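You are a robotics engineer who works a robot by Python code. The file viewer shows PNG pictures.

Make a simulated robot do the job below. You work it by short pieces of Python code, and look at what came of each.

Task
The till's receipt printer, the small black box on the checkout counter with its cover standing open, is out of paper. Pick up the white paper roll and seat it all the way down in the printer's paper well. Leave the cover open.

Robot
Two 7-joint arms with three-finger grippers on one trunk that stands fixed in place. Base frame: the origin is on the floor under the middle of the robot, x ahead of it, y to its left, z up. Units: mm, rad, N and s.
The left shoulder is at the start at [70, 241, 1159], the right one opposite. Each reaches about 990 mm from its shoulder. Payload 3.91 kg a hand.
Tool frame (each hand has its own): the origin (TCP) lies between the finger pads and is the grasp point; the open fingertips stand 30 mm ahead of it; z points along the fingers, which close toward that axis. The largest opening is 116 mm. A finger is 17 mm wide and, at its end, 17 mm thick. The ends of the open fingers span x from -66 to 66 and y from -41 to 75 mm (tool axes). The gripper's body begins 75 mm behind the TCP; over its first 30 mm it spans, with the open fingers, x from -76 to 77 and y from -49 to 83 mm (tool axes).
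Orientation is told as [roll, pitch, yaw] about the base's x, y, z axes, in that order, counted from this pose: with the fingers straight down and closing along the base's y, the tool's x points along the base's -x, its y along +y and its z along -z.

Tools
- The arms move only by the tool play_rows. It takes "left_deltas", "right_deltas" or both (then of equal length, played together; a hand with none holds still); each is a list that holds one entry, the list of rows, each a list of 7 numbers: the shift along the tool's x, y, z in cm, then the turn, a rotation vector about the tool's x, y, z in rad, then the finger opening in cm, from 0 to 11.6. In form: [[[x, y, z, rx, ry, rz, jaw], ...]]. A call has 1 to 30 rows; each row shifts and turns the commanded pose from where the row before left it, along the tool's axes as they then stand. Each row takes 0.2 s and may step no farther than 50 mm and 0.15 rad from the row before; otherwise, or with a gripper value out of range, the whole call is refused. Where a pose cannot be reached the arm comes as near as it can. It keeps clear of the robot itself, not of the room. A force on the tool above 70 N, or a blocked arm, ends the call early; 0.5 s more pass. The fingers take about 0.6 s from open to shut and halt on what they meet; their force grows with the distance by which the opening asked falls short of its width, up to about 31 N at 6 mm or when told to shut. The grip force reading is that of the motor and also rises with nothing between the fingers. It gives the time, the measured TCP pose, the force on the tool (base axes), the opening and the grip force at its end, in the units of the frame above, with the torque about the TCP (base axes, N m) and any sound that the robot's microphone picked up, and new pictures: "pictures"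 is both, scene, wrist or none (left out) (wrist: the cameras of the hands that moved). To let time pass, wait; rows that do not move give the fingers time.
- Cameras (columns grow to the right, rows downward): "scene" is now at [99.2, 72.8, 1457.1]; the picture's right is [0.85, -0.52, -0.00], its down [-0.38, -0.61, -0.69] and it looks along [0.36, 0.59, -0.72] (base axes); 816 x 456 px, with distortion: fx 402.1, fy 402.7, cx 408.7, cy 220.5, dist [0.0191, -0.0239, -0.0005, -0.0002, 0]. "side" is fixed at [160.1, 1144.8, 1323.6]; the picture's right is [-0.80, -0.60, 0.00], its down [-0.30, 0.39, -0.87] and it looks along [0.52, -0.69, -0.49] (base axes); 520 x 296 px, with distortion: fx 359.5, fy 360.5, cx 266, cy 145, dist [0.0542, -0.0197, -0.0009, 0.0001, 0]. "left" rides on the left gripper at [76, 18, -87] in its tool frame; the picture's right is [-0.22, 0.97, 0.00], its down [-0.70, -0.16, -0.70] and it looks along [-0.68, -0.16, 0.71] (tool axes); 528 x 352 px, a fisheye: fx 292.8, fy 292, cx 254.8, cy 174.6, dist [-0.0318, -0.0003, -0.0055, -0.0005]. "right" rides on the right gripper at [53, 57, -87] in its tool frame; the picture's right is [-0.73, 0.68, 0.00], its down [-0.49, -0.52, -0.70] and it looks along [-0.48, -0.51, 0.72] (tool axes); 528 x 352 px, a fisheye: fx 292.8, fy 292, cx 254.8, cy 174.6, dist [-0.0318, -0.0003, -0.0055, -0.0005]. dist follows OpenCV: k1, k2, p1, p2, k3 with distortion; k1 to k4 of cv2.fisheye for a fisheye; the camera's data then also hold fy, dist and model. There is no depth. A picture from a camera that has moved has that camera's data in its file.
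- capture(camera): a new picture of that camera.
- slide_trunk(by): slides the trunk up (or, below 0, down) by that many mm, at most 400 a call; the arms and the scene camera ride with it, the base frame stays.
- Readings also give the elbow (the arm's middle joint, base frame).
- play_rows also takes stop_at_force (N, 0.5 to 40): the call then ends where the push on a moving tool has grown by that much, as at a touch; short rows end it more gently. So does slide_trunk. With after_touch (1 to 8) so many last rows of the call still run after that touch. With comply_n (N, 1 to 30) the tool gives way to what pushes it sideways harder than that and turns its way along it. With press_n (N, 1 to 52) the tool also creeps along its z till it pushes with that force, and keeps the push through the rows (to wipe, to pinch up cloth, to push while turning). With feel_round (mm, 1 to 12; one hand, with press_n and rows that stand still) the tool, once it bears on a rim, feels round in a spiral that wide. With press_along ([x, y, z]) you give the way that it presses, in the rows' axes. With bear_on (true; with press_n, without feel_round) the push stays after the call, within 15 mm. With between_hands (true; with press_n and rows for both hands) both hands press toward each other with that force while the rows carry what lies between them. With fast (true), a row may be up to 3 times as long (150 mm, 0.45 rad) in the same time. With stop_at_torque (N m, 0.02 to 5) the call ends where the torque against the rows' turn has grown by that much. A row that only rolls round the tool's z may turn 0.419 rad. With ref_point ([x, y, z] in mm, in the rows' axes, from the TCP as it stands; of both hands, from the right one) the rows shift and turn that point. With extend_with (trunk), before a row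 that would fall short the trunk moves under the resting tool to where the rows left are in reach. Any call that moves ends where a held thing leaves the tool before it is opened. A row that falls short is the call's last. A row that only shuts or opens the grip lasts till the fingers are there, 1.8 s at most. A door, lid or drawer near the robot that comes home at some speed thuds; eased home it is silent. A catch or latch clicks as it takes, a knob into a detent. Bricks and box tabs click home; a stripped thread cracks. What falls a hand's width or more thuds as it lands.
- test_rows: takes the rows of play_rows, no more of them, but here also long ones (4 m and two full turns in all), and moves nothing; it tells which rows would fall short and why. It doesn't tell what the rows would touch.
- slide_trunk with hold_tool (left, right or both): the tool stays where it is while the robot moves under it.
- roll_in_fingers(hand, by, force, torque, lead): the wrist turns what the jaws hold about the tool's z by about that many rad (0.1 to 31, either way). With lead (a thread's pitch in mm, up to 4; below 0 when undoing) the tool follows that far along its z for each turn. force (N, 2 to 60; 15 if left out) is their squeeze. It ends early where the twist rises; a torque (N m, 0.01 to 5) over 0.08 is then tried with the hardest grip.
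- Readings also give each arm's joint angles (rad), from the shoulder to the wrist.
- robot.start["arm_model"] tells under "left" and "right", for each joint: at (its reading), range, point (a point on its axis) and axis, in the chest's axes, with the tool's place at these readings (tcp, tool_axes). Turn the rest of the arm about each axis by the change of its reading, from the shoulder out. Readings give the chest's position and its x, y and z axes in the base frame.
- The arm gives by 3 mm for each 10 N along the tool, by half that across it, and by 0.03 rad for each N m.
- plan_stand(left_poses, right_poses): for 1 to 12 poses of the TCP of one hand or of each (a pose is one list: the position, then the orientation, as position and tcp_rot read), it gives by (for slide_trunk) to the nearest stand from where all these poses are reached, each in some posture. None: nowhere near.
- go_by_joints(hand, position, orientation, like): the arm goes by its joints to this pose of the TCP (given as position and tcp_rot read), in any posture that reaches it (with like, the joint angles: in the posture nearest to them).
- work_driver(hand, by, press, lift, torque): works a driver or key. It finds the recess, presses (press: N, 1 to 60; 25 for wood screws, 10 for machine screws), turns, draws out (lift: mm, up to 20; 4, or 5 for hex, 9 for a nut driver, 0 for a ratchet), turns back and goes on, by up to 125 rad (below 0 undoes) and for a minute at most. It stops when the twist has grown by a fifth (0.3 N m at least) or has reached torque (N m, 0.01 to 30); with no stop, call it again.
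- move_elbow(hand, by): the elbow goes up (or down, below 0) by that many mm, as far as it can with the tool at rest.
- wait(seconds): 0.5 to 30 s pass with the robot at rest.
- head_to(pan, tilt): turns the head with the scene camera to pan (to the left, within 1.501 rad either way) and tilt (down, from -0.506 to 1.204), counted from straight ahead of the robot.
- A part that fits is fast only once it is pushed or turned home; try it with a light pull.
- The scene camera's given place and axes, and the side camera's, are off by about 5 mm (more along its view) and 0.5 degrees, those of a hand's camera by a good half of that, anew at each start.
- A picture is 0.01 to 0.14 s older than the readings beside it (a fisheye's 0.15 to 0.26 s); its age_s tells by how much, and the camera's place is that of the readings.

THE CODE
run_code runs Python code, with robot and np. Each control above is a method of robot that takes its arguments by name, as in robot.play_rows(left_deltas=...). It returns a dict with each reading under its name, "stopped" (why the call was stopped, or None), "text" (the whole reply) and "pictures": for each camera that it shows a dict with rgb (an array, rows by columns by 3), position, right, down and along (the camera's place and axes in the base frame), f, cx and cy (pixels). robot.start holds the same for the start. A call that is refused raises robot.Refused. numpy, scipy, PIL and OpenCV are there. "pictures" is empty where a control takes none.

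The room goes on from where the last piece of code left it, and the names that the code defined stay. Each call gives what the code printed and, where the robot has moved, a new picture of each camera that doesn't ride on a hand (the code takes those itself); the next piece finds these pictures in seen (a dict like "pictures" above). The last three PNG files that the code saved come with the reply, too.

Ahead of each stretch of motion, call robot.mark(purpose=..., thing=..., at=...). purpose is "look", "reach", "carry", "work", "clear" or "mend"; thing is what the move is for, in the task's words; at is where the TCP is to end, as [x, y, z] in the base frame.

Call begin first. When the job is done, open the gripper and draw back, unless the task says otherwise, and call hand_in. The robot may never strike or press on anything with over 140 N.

Request:
begin()

```text
The code runs in /workdir/runs/start0.
time: 0.0
left_position: [420.1, 547.6, 1058.1]
left_tcp_rot: [-0.002, 0.0, 0.001]
left_contact_force: [0.5, -0.7, -0.3]
left_torque: [0.0, 0.01, -0.03]
left_width: 116.0
left_finger_force: 0.0
left_joint angles: [2.779, 0.035, -0.82, 1.96, 0.597, -1.08, -0.689]
left_elbow: [219.6, 276.6, 1495.5]
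right_position: [590.8, 55.9, 1040.3]
right_tcp_rot: [-0.002, -0.001, 0.0]
right_contact_force: [0.2, -0.1, -0.1]
right_torque: [0.01, 0.0, 0.01]
right_width: 115.8
right_finger_force: 0.1
right_joint angles: [2.327, 0.044, 0.853, 1.484, 2.084, 1.375, -2.583]
right_elbow: [354.3, -234.1, 1397.6]
trunk travel left (down, up): [-696.0, 144.0]
chest position: [5.1, 1.8, 1159.0]
chest axes: [[1.0, 0.0, -0.0037], [0.0, 1.0, -0.0015], [0.0037, 0.0015, 1.0]]
head pan, tilt: [1.018, 0.803]
at 0 s; pictures: scene, side
```

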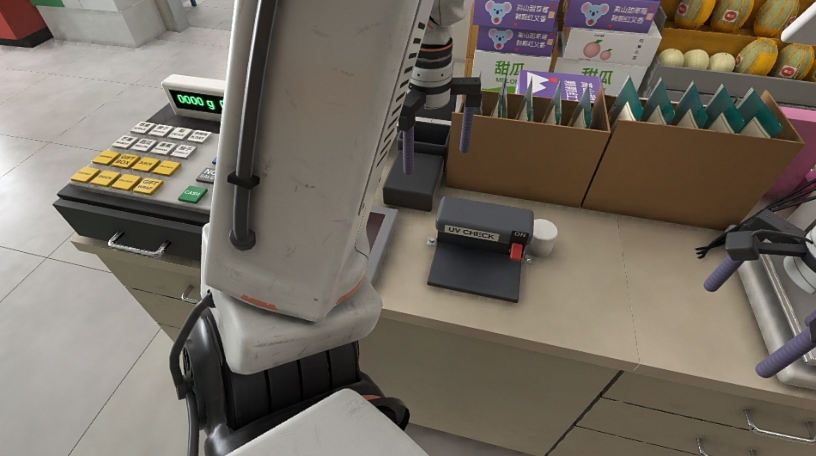

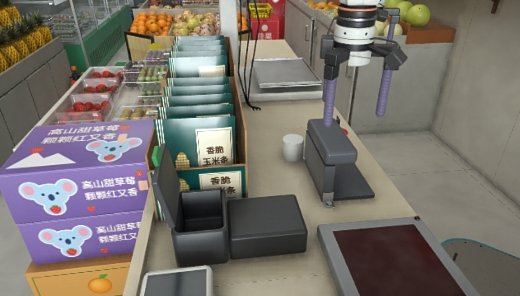

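```python
from PIL import Image
import cv2
print(robot.start.keys())
print(robot.start["arm_model"])
P={}
for c in ["scene","side","left","right"]:
    r=robot.capture(camera=c)
    P[c]=r["pictures"][c]
    print(c,{k:v for k,v in P[c].items() if k!='rgb'})
def save(p,name,s=2,box=None):
    im=Image.fromarray(p['rgb'])
    if box: im=im.crop(box)
    im.resize((im.width*s,im.height*s),Image.BICUBIC).save(name)
save(P['left'],'left.png');save(P['right'],'right.png');save(P['side'],'side.png',3)
```

```text
dict_keys(['stopped', 'text', 'time', 'left_position', 'left_tcp_rot', 'left_contact_force', 'left_torque', 'left_width', 'left_finger_force', 'left_joint angles', 'left_elbow', 'right_position', 'right_tcp_rot', 'right_contact_force', 'right_torque', 'right_width', 'right_finger_force', 'right_joint angles', 'right_elbow', 'trunk travel left (down, up)', 'chest position', 'chest axes', 'head pan, tilt', 'pictures', 'arm_model'])
{'left': {'at': [2.77822, 0.03543, -0.8203, 1.95966, 0.5962, -1.08088, -0.68871], 'range': [[-1.15192, 2.96706], [-0.40143, 2.56563], [-2.56563, 2.56563], [0.03491, 2.51327], [-2.86234, 2.86234], [-2.86234, 2.86234], [-3.00197, 3.00197]], 'point': [[65.7, 163.4, 0.9], [65.7, 239.3, 1.0], [104.8, 243.1, 104.8], [216.4, 275.7, 338.7], [290.7, 368.5, 288.9], [409.7, 544.5, 130.3], [410.1, 544.6, 75.3]], 'axis': [[0.0, -1.0, -0.0015], [-0.936, -0.0005, 0.352], [-0.3517, -0.0341, -0.9355], [-0.6931, 0.6812, 0.2358], [-0.4489, -0.6638, 0.5983], [0.5463, -0.67, 0.5027], [-0.0073, -0.0022, 1.0]], 'slides': [False, False, False, False, False, False, False], 'tcp': [411.4, 545.0, -94.7], 'tool_axes': [[-1.0, 0.0005, -0.0073], [0.0005, 1.0, 0.0022], [0.0073, 0.0022, -1.0]]}, 'right': {'at': [2.32705, 0.04416, 0.85382, 1.48423, 2.08322, 1.3748, -2.58256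], 'range': [[-1.15192, 2.96706], [-0.40143, 2.56563], [-2.56563, 2.56563], [0.03491, 2.51327], [-2.86234, 2.86234], [-2.86234, 2.86234], [-3.00197, 3.00197]], 'point': [[65.7, -166.8, 0.4], [65.7, -242.7, 0.3], [146.1, -247.7, 76.7], [349.2, -234.9, 240.3], [438.4, -145.3, 215.1], [581.0, 52.7, 111.4], [581.4, 52.9, 56.4]], 'axis': [[0.0, -1.0, -0.0015], [0.6889, 0.0011, -0.7248], [0.7241, -0.0452, 0.6882], [-0.4983, 0.6557, 0.5673], [0.5377, 0.747, -0.3911], [-0.4559, 0.7351, -0.5017], [0.0066, 0.002, -1.0]], 'slides': [False, False, False, False, False, False, False], 'tcp': [582.5, 53.2, -113.6], 'tool_axes': [[-1.0, 0.0, -0.0066], [0.0, 1.0, 0.002], [0.0066, 0.002, -1.0]]}}
scene {'position': array([  99.2,   72.8, 1457.1]), 'right': array([ 0.8511, -0.5249, -0.0024]), 'down': array([-0.3799, -0.6129, -0.6928]), 'along': array([ 0.3622,  0.5906, -0.7211]), 'f': 402.1, 'cx': 408.7, 'cy': 220.5, 'fy': 402.7, 'dist': array([ 0.0191, -0.0239, -0.0005, -0.0002,  0.    ]), 'model': 'radial', 'age_s': 0.049}
side {'position': array([ 160.1, 1144.8, 1323.6]), 'right': array([-0.7972, -0.6037,  0.    ]), 'down': array([-0.2987,  0.3945, -0.869 ]), 'along': array([ 0.5246, -0.6928, -0.4948]), 'f': 359.5, 'cx': 266.0, 'cy': 145.0, 'fy': 360.5, 'dist': array([ 0.0542, -0.0197, -0.0009,  0.0001,  0.    ]), 'model': 'radial', 'age_s': 0.038}
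left {'position': array([ 342.3,  565.8, 1144.7]), 'right': array([ 0.2248,  0.9744, -0.0021]), 'down': array([ 0.6965, -0.1591,  0.6997]), 'along': array([ 0.6815, -0.1588, -0.7144]), 'f': 292.8, 'cx': 254.8, 'cy': 174.6, 'fy': 292.0, 'dist': array([-0.0318, -0.0003, -0.0055, -0.0005]), 'model': 'fisheye', 'age_s': 0.225}
right {'position': array([ 537. ,  112.1, 1127.5]), 'right': array([ 7.322e-01,  6.810e-01, -5.000e-04]), 'down': array([ 0.4871, -0.5233,  0.6993]), 'along': array([ 0.476 , -0.5123, -0.7148]), 'f': 292.8, 'cx': 254.8, 'cy': 174.6, 'fy': 292.0, 'dist': array([-0.0318, -0.0003, -0.0055, -0.0005]), 'model': 'fisheye', 'age_s': 0.193}
at 0 s; pictures: left.png, right.png, side.png
```

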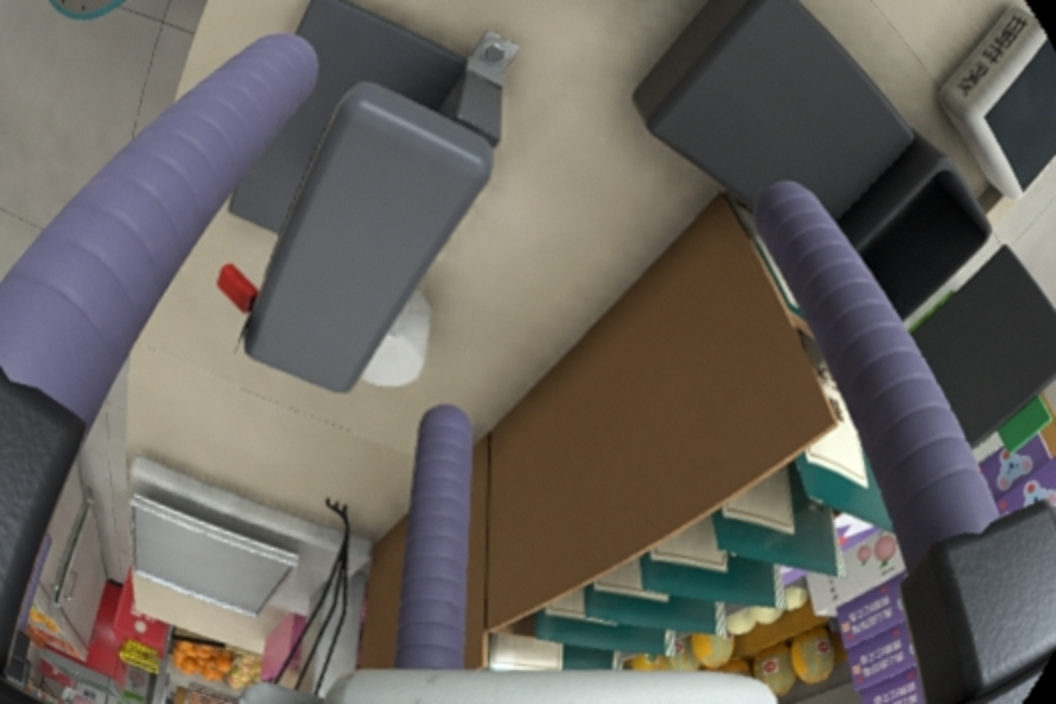

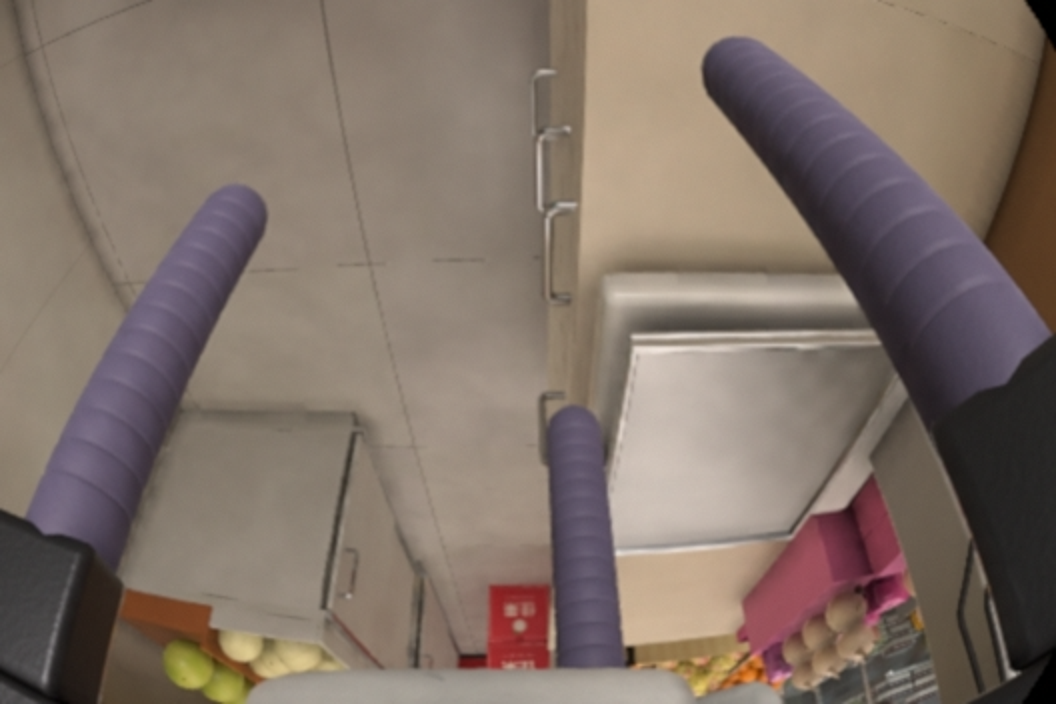

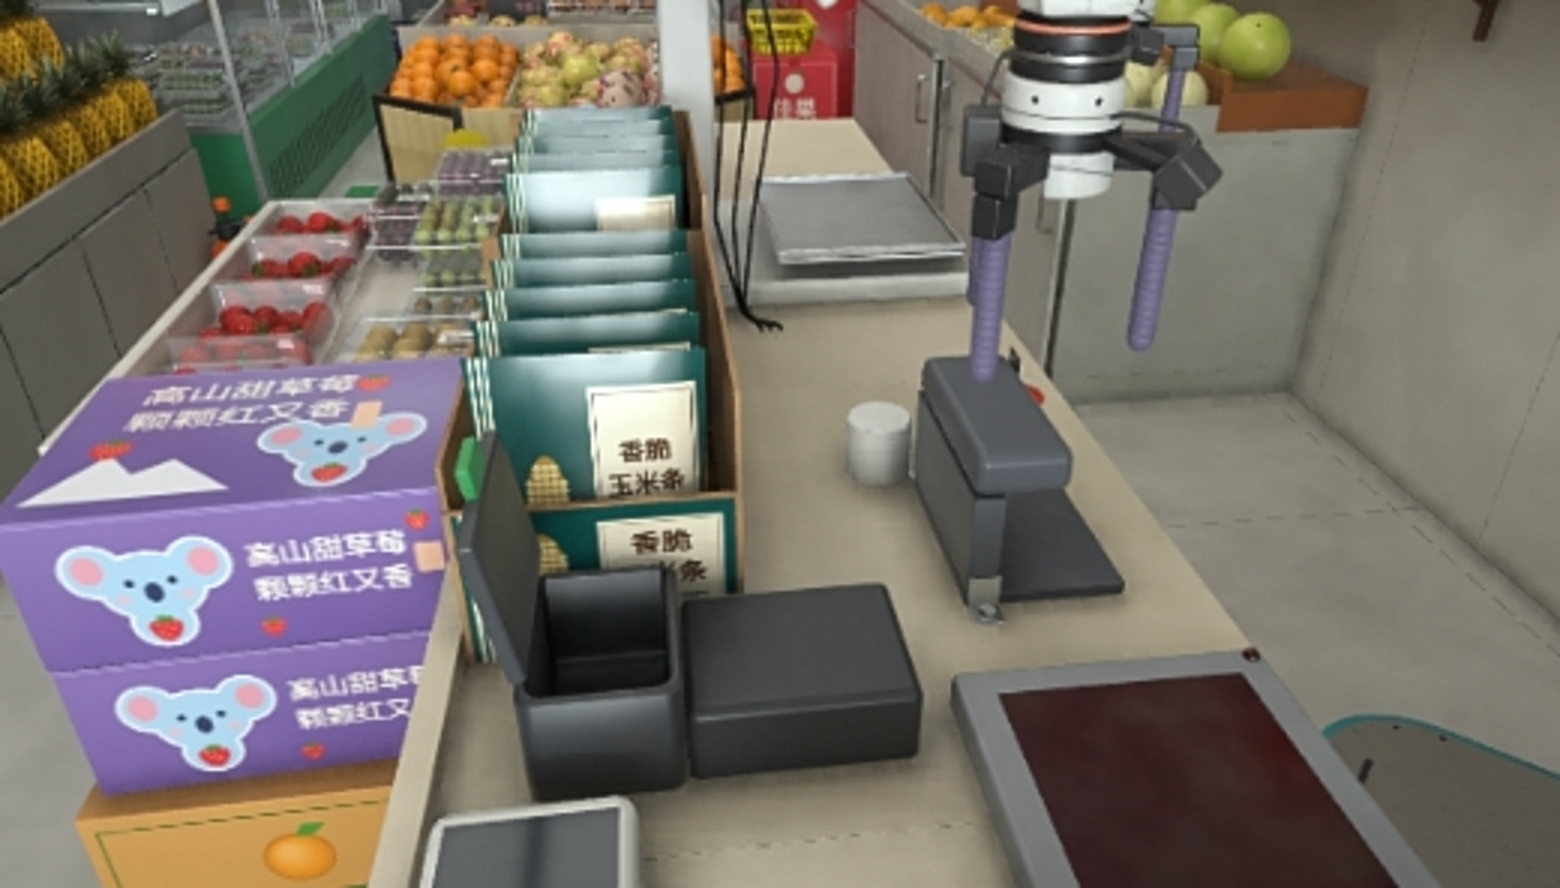

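```python
def ray(p,u,v):
    K=np.array([[p['f'],0,p['cx']],[0,p['fy'],p['cy']],[0,0,1.]])
    pt=np.array([[[u,v]]],float)
    if p['model']=='fisheye': n=cv2.fisheye.undistortPoints(pt,K,np.array(p['dist'],float))[0,0]
    else: n=cv2.undistortPoints(pt,K,np.array(p['dist'],float))[0,0]
    d=n[0]*p['right']+n[1]*p['down']+p['along']
    return np.array(p['position'],float),d/np.linalg.norm(d)
def proj(p,X):
    X=np.atleast_2d(np.array(X,float))-p['position']
    C=np.stack([X@p['right'],X@p['down'],X@p['along']],1)
    K=np.array([[p['f'],0,p['cx']],[0,p['fy'],p['cy']],[0,0,1.]])
    if p['model']=='fisheye': o=cv2.fisheye.projectPoints(C[:,None,:],np.zeros(3),np.zeros(3),K,np.array(p['dist'],float))[0]
    else: o=cv2.projectPoints(C,np.zeros(3),np.zeros(3),K,np.array(p['dist'],float))[0]
    return o.reshape(-1,2)
def tri(*obs):
    A=np.zeros((3,3));b=np.zeros(3);R=[]
    for p,u,v in obs:
        o,d=ray(p,u,v);M=np.eye(3)-np.outer(d,d);A+=M;b+=M@o;R.append((o,M))
    X=np.linalg.solve(A,b)
    return X.round(1),[round(float(np.linalg.norm(M@(X-o))),1) for o,M in R]
def onz(p,u,v,z):
    o,d=ray(p,u,v);return (o+d*(z-o[2])/d[2]).round(1)
from PIL import ImageDraw
def zoom(p,name,box,s=8,gamma=1.0,pts=None,step=10,lines=None):
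    a=(255*(p['rgb']/255.)**gamma).astype(np.uint8)
    im=Image.fromarray(a).crop(box);im=im.resize((im.width*s,im.height*s),Image.BICUBIC)
    d=ImageDraw.Draw(im)
    T=lambda u,v:((u-box[0]+.5)*s,(v-box[1]+.5)*s)
    for u in range((box[0]//step+1)*step,box[2],step):
        x,_=T(u,0);d.line([x,0,x,8],fill=(255,0,0));d.text((x+2,8),str(u),fill=(255,0,0))
    for v in range((box[1]//step+1)*step,box[3],step):
        _,y=T(0,v);d.line([0,y,8,y],fill=(255,0,0));d.text((10,y-4),str(v),fill=(255,0,0))
    if pts is not None:
        for u,v in pts:
            x,y=T(u,v);d.ellipse([x-2,y-2,x+2,y+2],fill=(0,255,0))
    if lines is not None:
        for L in lines:
            d.line([T(u,v) for u,v in L],fill=(255,255,0))
    im.save(name)
zoom(P['scene'],'a.png',(370,90,590,310),5,0.7)
zoom(P['side'],'b.png',(140,120,330,280),6,0.6)
zoom(P['left'],'c.png',(300,0,528,240),5,0.5)
```

```text
at 0 s; pictures: a.png, b.png, c.png
```

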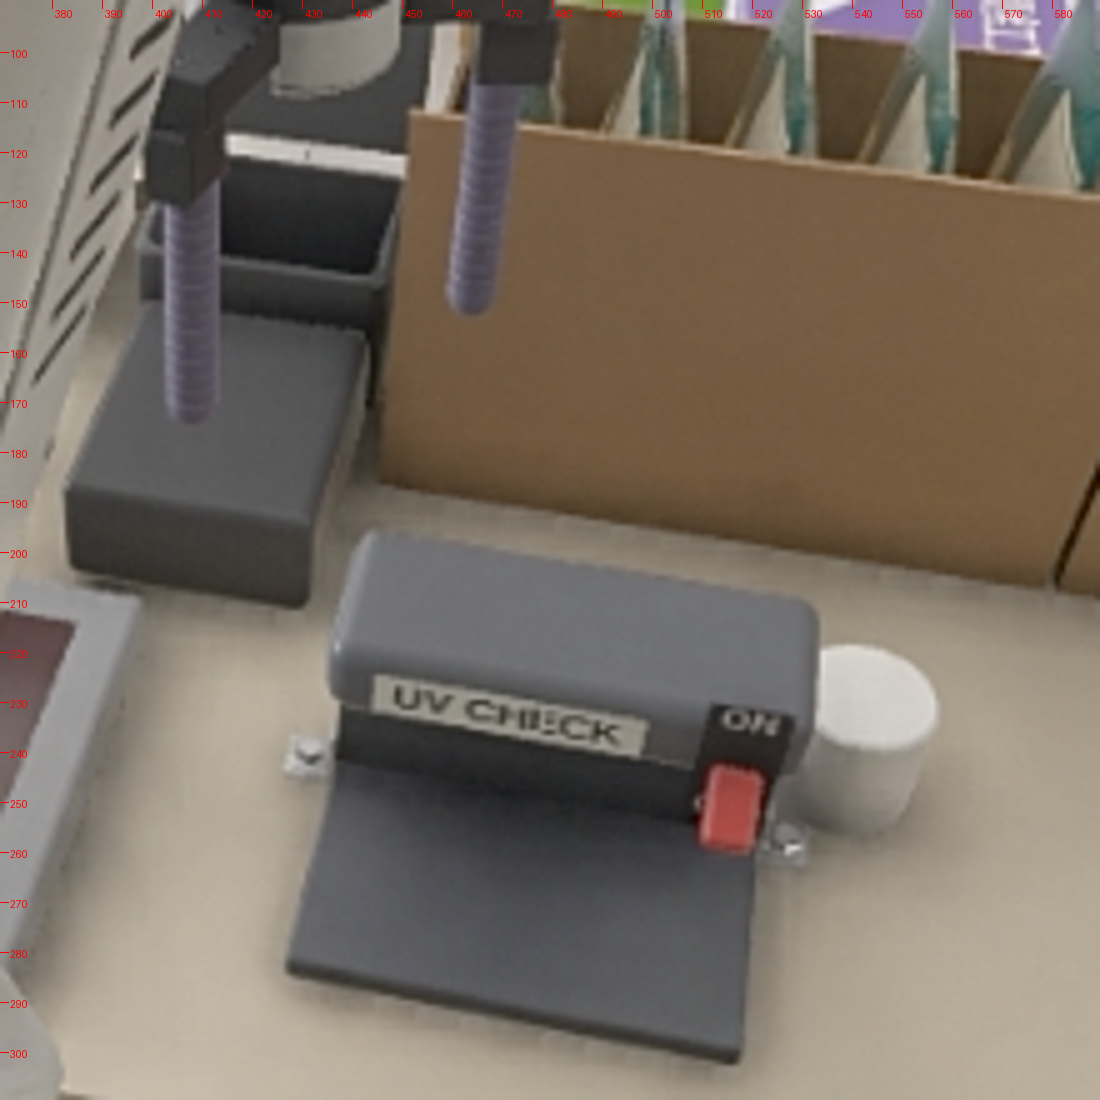

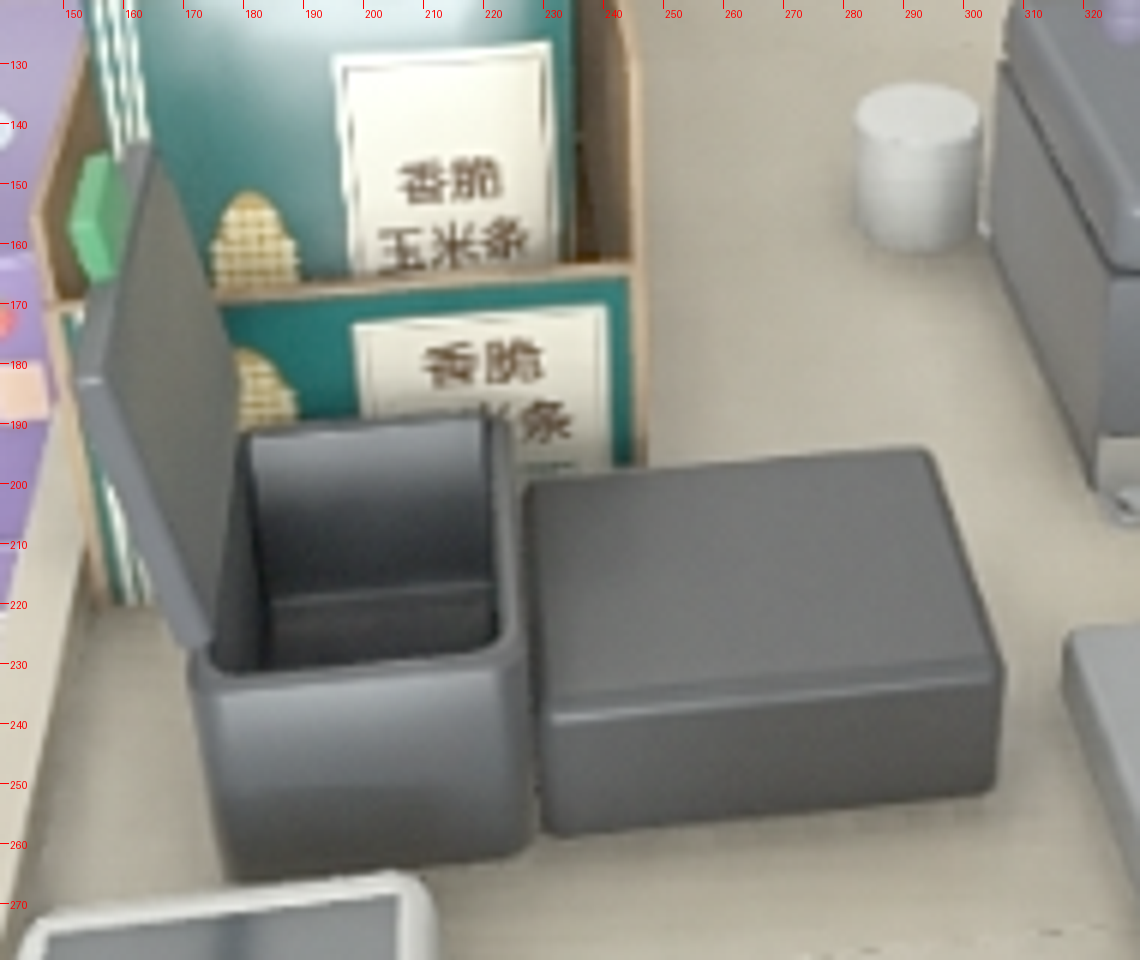

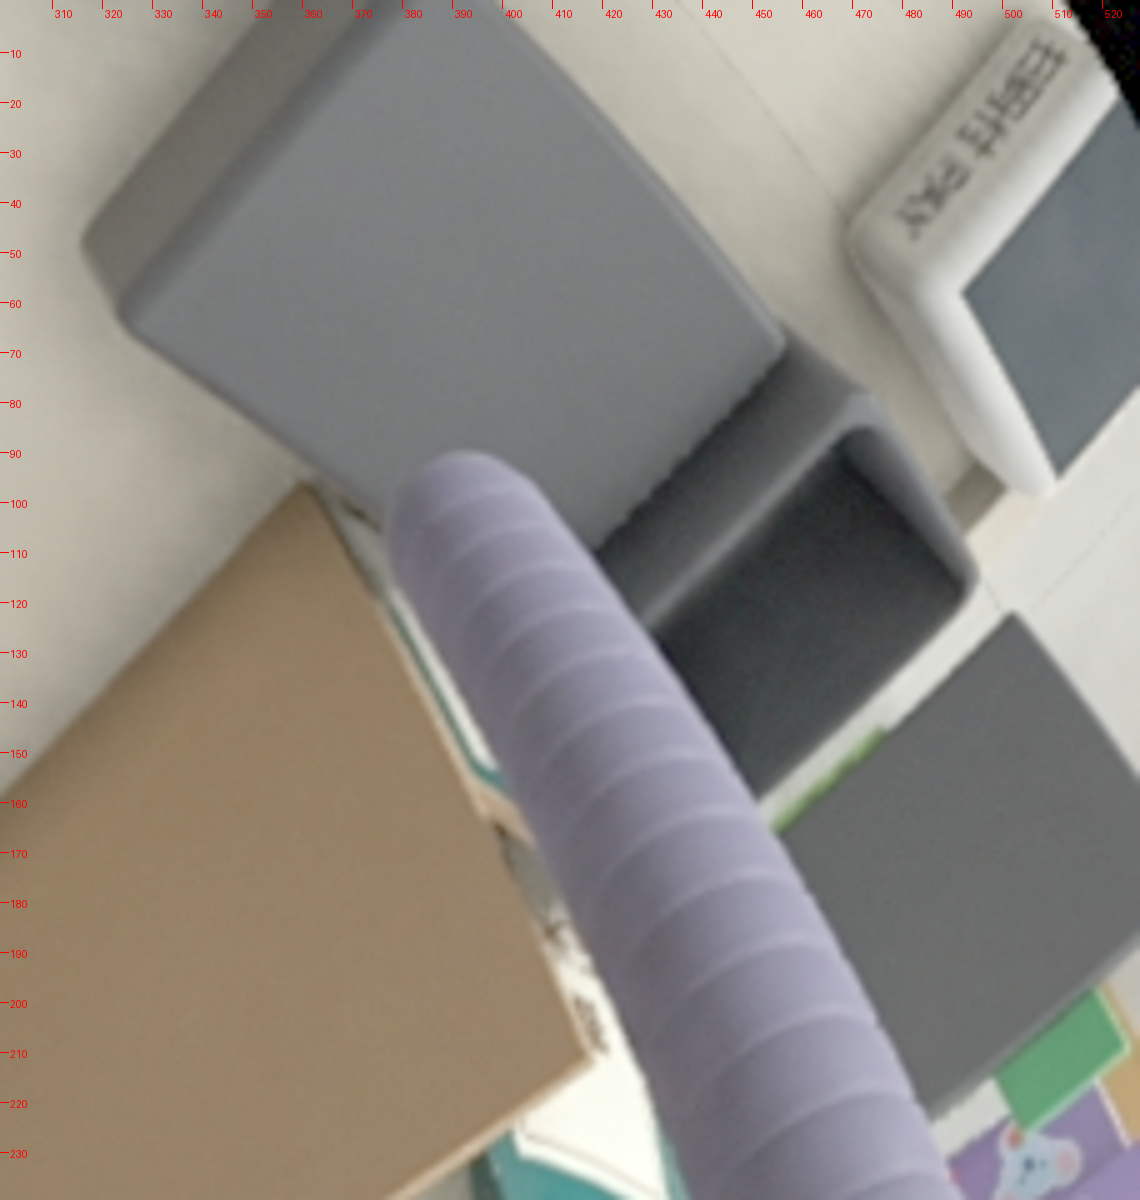

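```python
S,D,L=P['scene'],P['side'],P['left']
print('screw',tri((S,431,240.5),(D,328,203.5),(L,247,26)))
print('roll top',tri((S,542.5,229),(D,292.5,138.5)), tri((S,542.5,229),(D,292.5,138.5),(L,195,179)))
print('printer front body corner top (near box)',tri((S,431,193),(D,294.5,194.5),(L,324,64)))
print('printer front body corner bottom',tri((S,430,210.5),(L,316,48)))
print('printer front body corner top far',tri((S,383,187),(D,306,231)))
print('box top corner',tri((S,452,112),(D,246,163),(L,418,212)))
print('box bottom corner',tri((S,446,186),(L,360,96)))
print('well front-left outer top',tri((S,398,139),(D,226,228),(L,472,80)))
print('well front-right outer top',tri((S,446,145),(D,224,189)))
print('well back-left outer top',tri((D,172,233),(L,495,117)))
print('UV plate corner',tri((S,427,283),(D,375,195)))
zoom(L,'a.png',(160,130,240,210),12,1.5,step=5)
zoom(D,'b.png',(270,120,320,170),20,1.5,step=5)
zoom(S,'c.png',(515,210,570,265),18,1.5,step=5)
```

```text
screw (array([437.4, 536.2, 796.8]), [2.7, 4.0, 6.5])
roll top (array([626.9, 406.6, 848. ]), [0.7, 0.7]) (array([625. , 407.6, 845.5]), [2.4, 3.9, 6.2])
printer front body corner top (near box) (array([483.9, 613.2, 849.6]), [6.4, 1.6, 7.3])
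printer front body corner bottom (array([479.8, 610. , 802.9]), [6.0, 6.0])
printer front body corner top far (array([409.4, 692.4, 847.7]), [1.4, 1.4])
box top corner (array([576.9, 687.2, 969.6]), [20.1, 36.8, 17.4])
box bottom corner (array([567. , 667.9, 792.2]), [6.5, 6.5])
well front-left outer top (array([509. , 800.2, 876. ]), [5.8, 1.7, 7.4])
well front-right outer top (array([597.7, 715. , 876.2]), [3.4, 3.4])
well back-left outer top (array([571.4, 867.1, 874.9]), [5.8, 5.8])
UV plate corner (array([368.5, 446.1, 800.6]), [1.5, 1.5])
at 0 s; pictures: a.png, b.png, c.png
```

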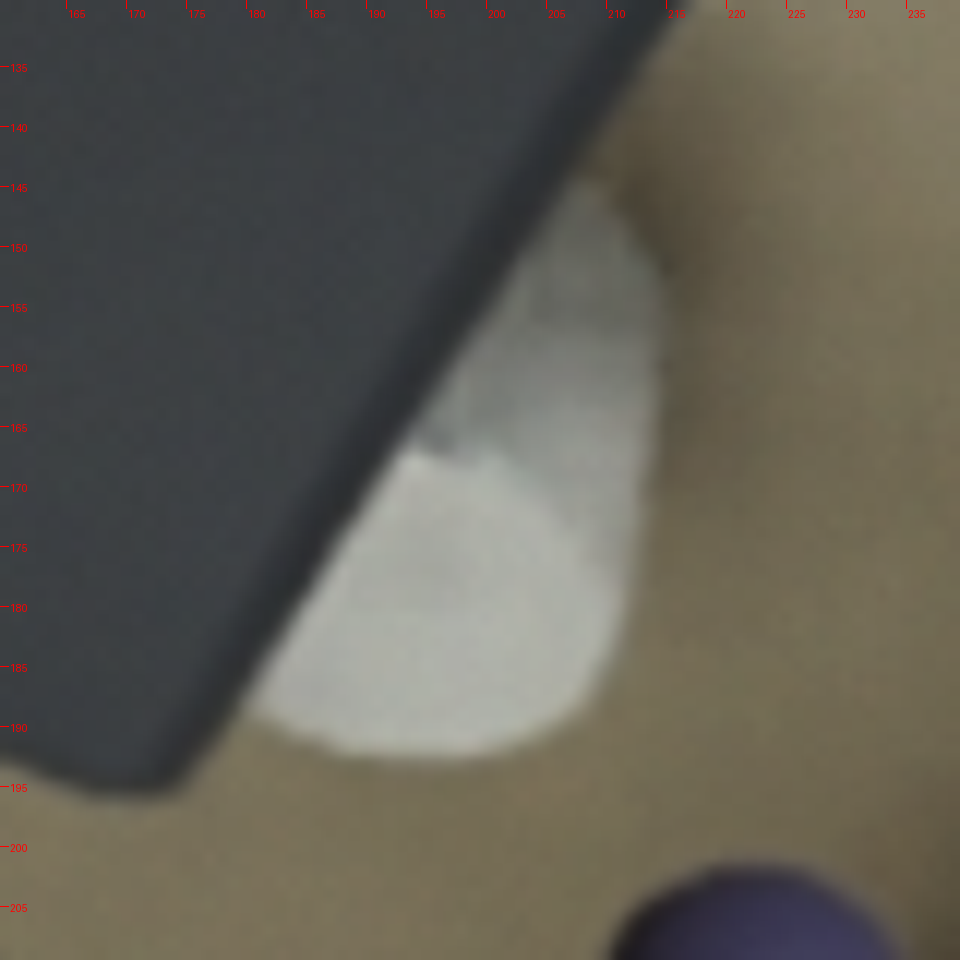

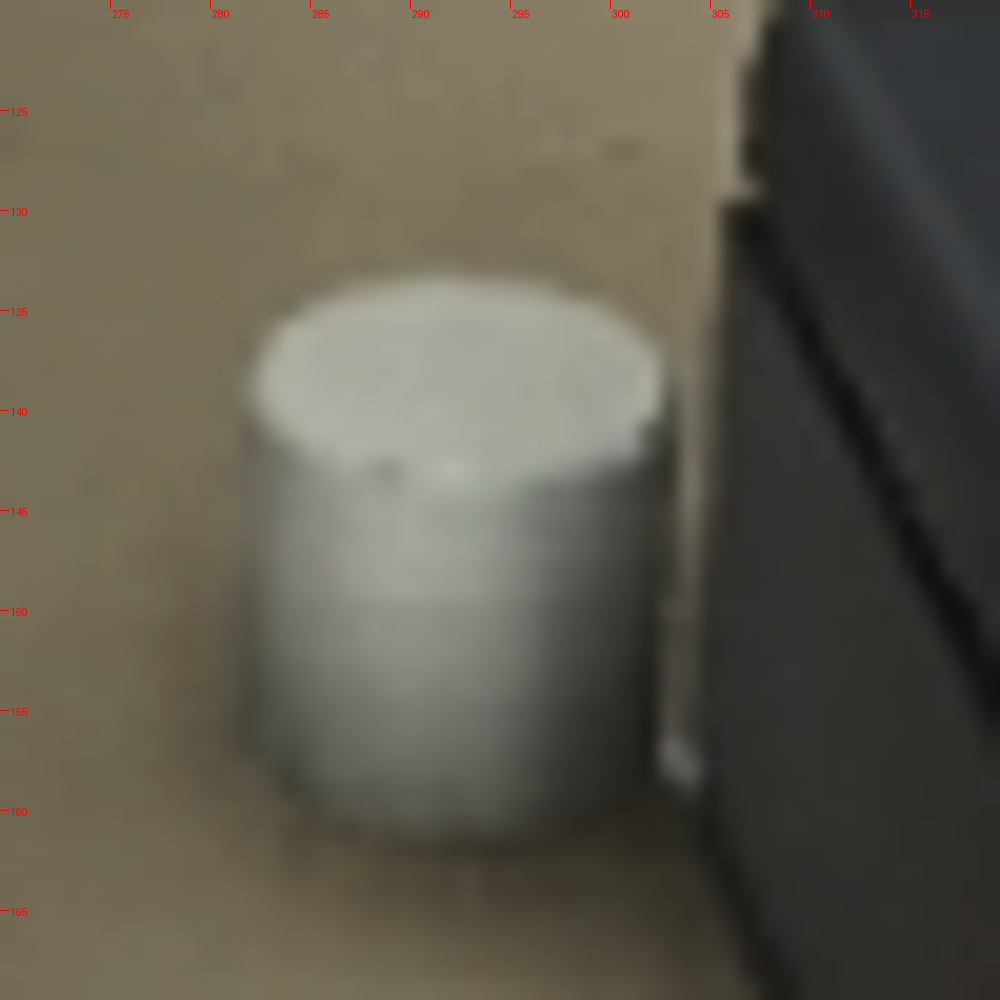

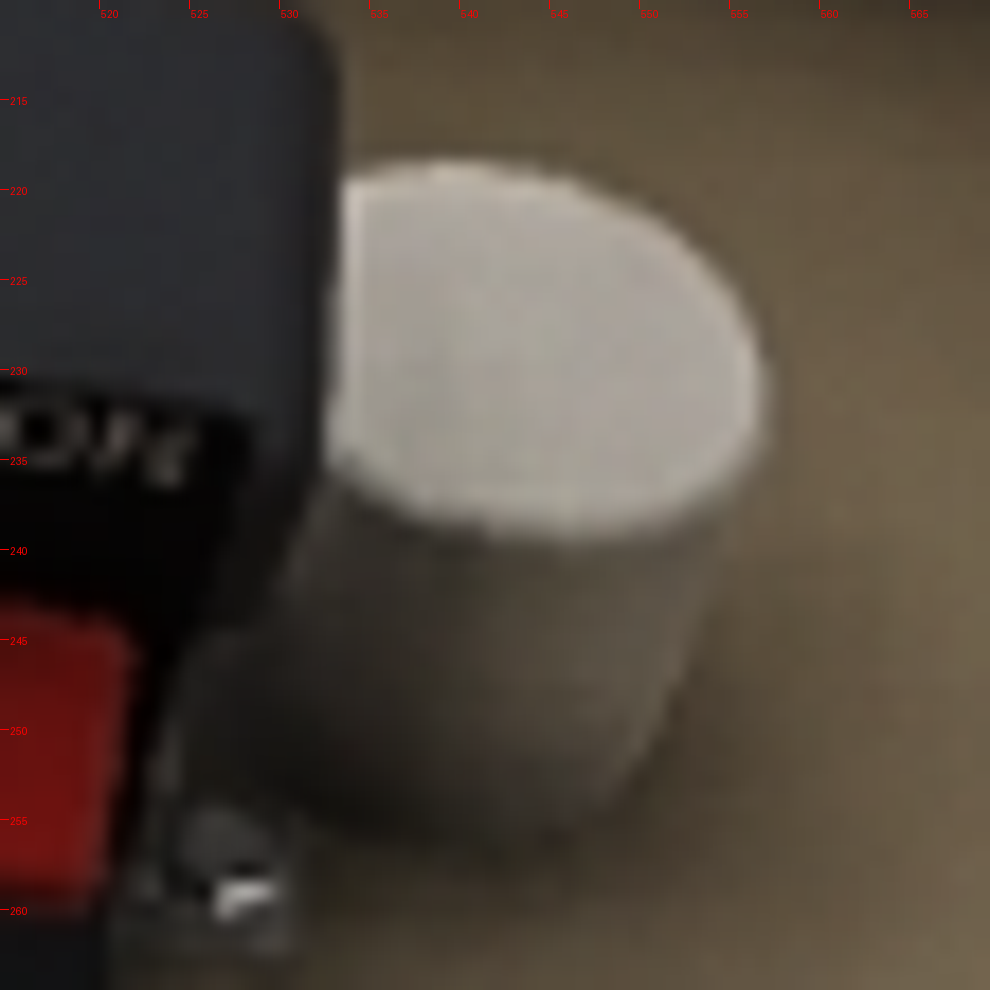

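```python
a=np.radians(-44);U=np.array([np.cos(a),np.sin(a),0]);V=np.array([-np.sin(a),np.cos(a),0])
uv=lambda X:np.array([X@U,X@V,X[2]]).round(1)
for n,q in dict(bf=(181.5,192),ff=(220,189.5),fn=(222.5,226.5),bn=(175,231)).items():
    X=onz(D,*q,876);print(n,X,uv(X))
for z in (800,810,820,830):
    print('floor',z,uv(onz(D,185,219,z)),uv(onz(D,221,216.5,z)))
X,e=tri((S,452,112),(D,245,130),(L,418,212));print('box front top corner',X,uv(X),e)
def onu(p,x,y,u):
    o,d=ray(p,x,y);return o+d*(u-o@U)/(d@U)
print('end wall',uv(onu(D,246,163,-55)),uv(onu(D,148,169,-55)))
print('cover',uv(onu(D,156,183,-186)),uv(onu(D,174,226,-186)),uv(onu(D,164,143,-63)))
X,e=tri((S,531,211),(D,309,120),(L,173,195));print('UV back right top',X,uv(X),e)
X,e=tri((S,443,196),(D,326,155),(L,244,78));print('UV back left top',X,uv(X),e)
cam=L['position'];print(proj(D,cam))
zoom(D,'a.png',(300,0,430,130),8,0.7,pts=list(proj(D,[cam,[420.1,547.6,1058.1],[420.1,547.6+66.5,1028.1],[420.1-57.6,547.6-33.3,1028.1],[420.1+57.6,547.6-33.3,1028.1],[420.1,547.6,1058.1+75]])))
zoom(S,'b.png',(380,0,560,180),6,0.7,pts=list(proj(S,[cam,[420.1,547.6,1058.1],[420.1,547.6+66.5,1028.1],[420.1-57.6,547.6-33.3,1028.1],[420.1+57.6,547.6-33.3,1028.1],[420.1,547.6,1058.1+75]])))
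```

```text
bf [655.4 776.5 876. ] [ -67.9 1013.8  876. ]
ff [598.6 723.2 876. ] [-71.8 936.  876. ]
fn [518.7 800.7 876. ] [-183.1  936.3  876. ]
bn [577.9 859.2 876. ] [-181.1 1019.5  876. ]
floor 800 [ -62.4 1015.2  800. ] [-66.7 938.3 800. ]
floor 810 [ -74.2 1013.6  810. ] [-78.4 938.1 810. ]
floor 820 [ -86.  1012.1  820. ] [-90.1 938.1 820. ]
floor 830 [ -97.8 1010.5  830. ] [-101.8  938.1  830. ]
box front top corner [571.1 670.6 998.6] [-55.  879.1 998.6] [3.4, 2.0, 4.9]
end wall [-55.  879.  924.4] [ -55.  1072.8  929.6]
cover [-186.  1035.8  984.7] [-186.  1019.   891.8] [ -63.  1033.5  989.4]
UV back right top [575.4 410.9 919.6] [128.5 695.3 919.6] [2.6, 2.1, 4.8]
UV back left top [455.4 533.  918.2] [-42.7 699.8 918.2] [5.9, 4.2, 9.7]
[[392.63808591  65.77154078]]
at 0 s; pictures: a.png, b.png
```

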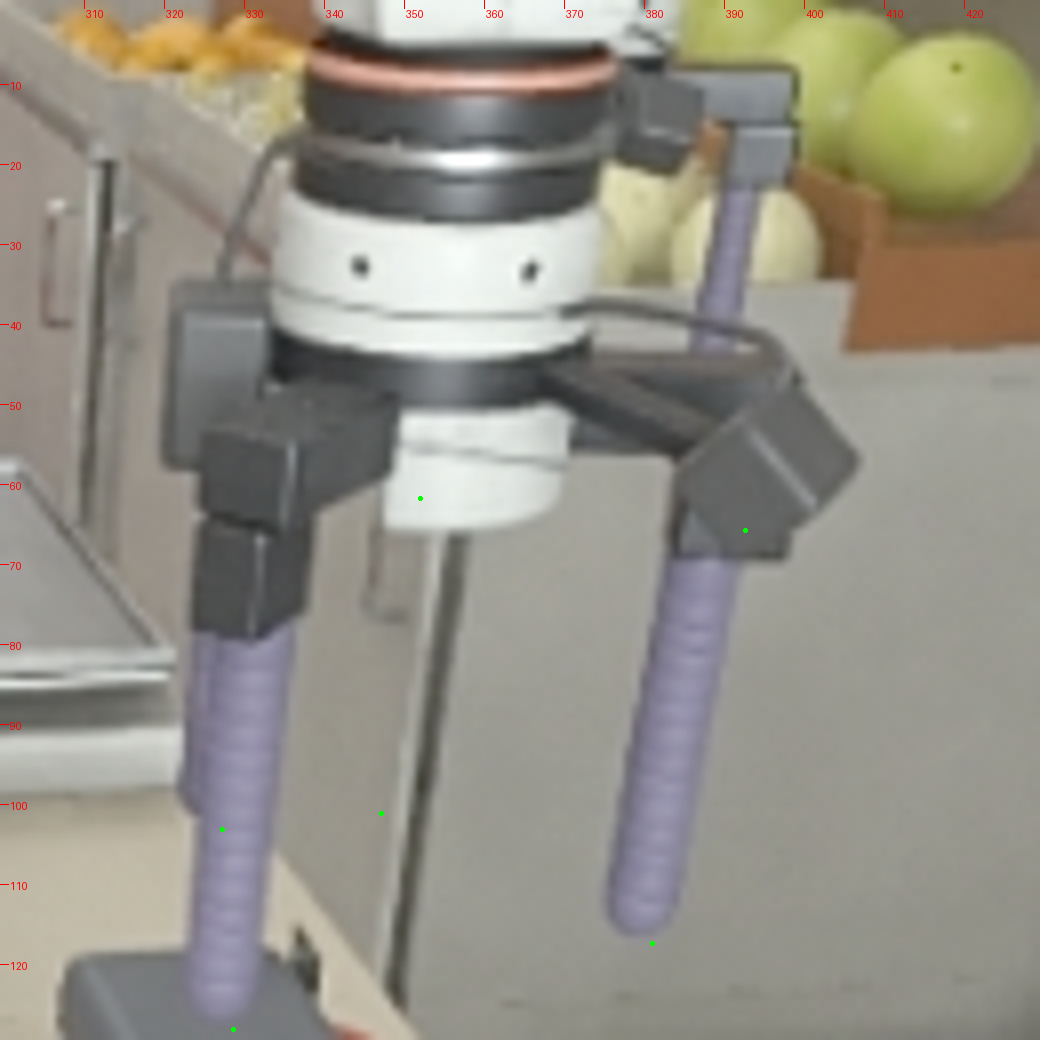

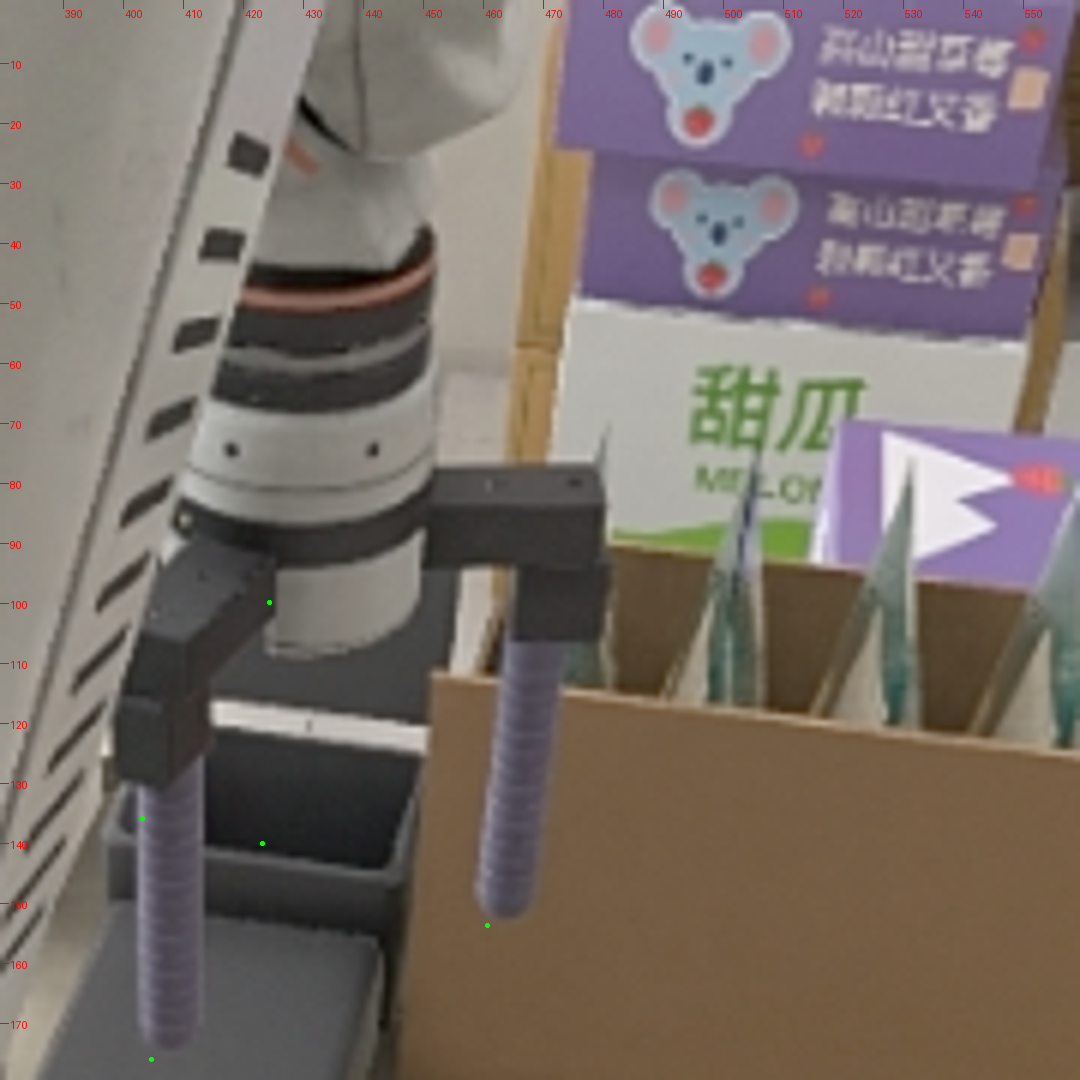

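```python
from scipy.spatial.transform import Rotation as Rot, Slerp
R0=np.diag([-1.,1,-1])
def Rm(rpy): return Rot.from_euler('xyz',rpy).as_matrix()@R0
st=robot.start
def cur(s=None):
    s=s or st
    return np.array(s['left_position'],float),Rm(s['left_tcp_rot'])
def rows_from(poses,start=None):
    p,R=start or cur();rows=[]
    for q,Q,j in poses:
        d=R.T@(q-p)/10;w=Rot.from_matrix(R.T@Q).as_rotvec()
        rows.append([*map(float,d),*map(float,w),float(j)/10]);p,R=q,Q
    return rows
def bez(ctrl,Rend,j0,j1,n,start=None,ease=True):
    p,R=start or cur();C=[p]+[np.array(c,float) for c in ctrl]
    def B(t):
        c=C
        while len(c)>1:c=[(1-t)*c[i]+t*c[i+1] for i in range(len(c)-1)]
        return c[0]
    ts=np.linspace(0,1,400);pts=np.array([B(t) for t in ts]);s=np.r_[0,np.cumsum(np.linalg.norm(np.diff(pts,axis=0),axis=1))];s/=s[-1]
    sl=Slerp([0,1],Rot.from_matrix([R,Rend]));out=[]
    for i in range(1,n+1):
        t=i/n;e=(0.35*t+0.65*(3*t*t-2*t**3)) if ease else t
        e=min(e,1.0)
        out.append((B(np.interp(e,s,ts)),sl(e).as_matrix(),j0+(j1-j0)*e))
    return out
W=lambda u,v,z:u*U+v*V+np.array([0,0,z],float)
Rg=Rm([0,0,np.radians(42)]);Rp=Rm([0,0,np.radians(76)])
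t=robot.test_rows(left_deltas=[rows_from([(np.array([626,407,960.]),Rg,80),(np.array([626,407,852.]),Rg,80),(np.array([600,470,1000.]),Rg,57),(W(-130,800,1000),Rp,57),(W(-128,967,970),Rp,57),(W(-128,967,862),Rp,57)])])
print(t['text'])
```

```text
every row is in reach
at 0 s; pictures: scene, side
```

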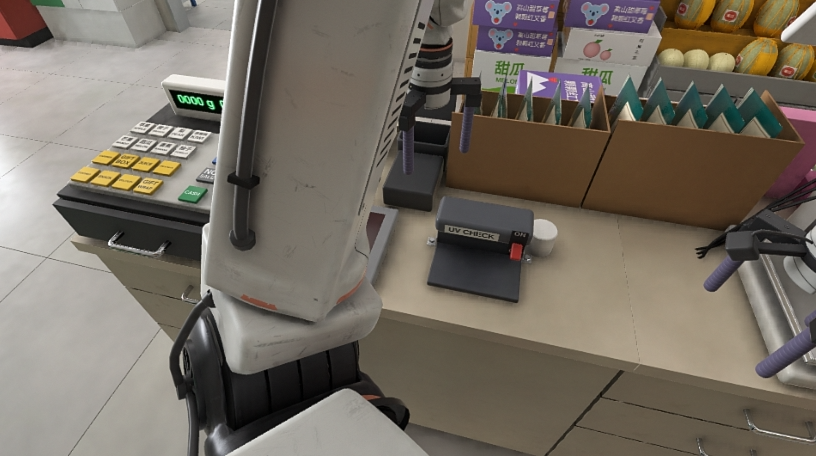

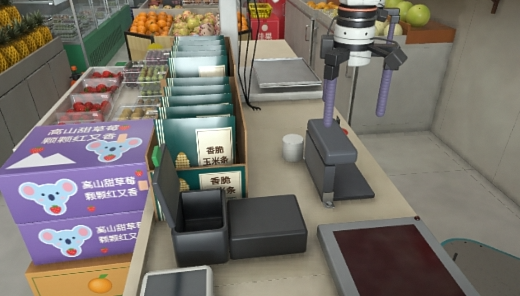

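```python
robot.mark(purpose="reach",thing="white paper roll",at=[626,407,853])
path=bez([[580,440,1058],[626,407,1030],[626,407,940]],Rg,116,80,12)
st=robot.play_rows(left_deltas=[rows_from(path)],pictures="none")
print(st['text'])
def shots(cs=("left","scene","side")):
    return {c:robot.capture(camera=c)['pictures'][c] for c in cs}
P1=shots();s1=st
print({k:v for k,v in P1['left'].items() if k!='rgb'})
save(P1['left'],'left.png')
zoom(P1['side'],'b.png',(240,40,380,180),7)
```

```text
time: 3.6
left_position: [621.4, 406.0, 942.4]
left_tcp_rot: [0.001, 0.002, 0.727]
left_contact_force: [-0.4, 0.5, 0.2]
left_torque: [-0.04, -0.01, 0.0]
left_width: 80.1
left_finger_force: 0.0
left_joint angles: [2.3, -0.162, -0.572, 1.616, 0.958, -1.086, 0.279]
left_elbow: [363.1, 196.7, 1384.4]
right_position: [590.5, 56.0, 1040.6]
right_tcp_rot: [-0.002, 0.001, 0.0]
right_contact_force: [0.6, 0.4, 0.3]
right_torque: [0.03, -0.01, -0.02]
right_width: 115.8
right_finger_force: 0.0
right_joint angles: [2.328, 0.042, 0.855, 1.485, 2.082, 1.377, -2.581]
right_elbow: [352.3, -231.7, 1397.0]
left joints allow a turn about the tool's z of: [4.538, -2.793]
trunk travel left (down, up): [-696.0, 144.0]
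chest position: [4.8, 0.7, 1159.1]
chest axes: [[1.0, 0.0, -0.0044], [0.0, 1.0, -0.0008], [0.0044, 0.0008, 1.0]]
head pan, tilt: [1.018, 0.803]
{'position': array([ 554.8,  368.9, 1031.3]), 'right': array([-0.4819,  0.8761,  0.0014]), 'down': array([0.6271, 0.3439, 0.6989]), 'along': array([ 0.6119,  0.3377, -0.7152]), 'f': 292.8, 'cx': 254.8, 'cy': 174.6, 'fy': 292.0, 'dist': array([-0.0318, -0.0003, -0.0055, -0.0005]), 'model': 'fisheye', 'age_s': 0.231}
at 4 s; pictures: scene, side, left.png, b.png
```

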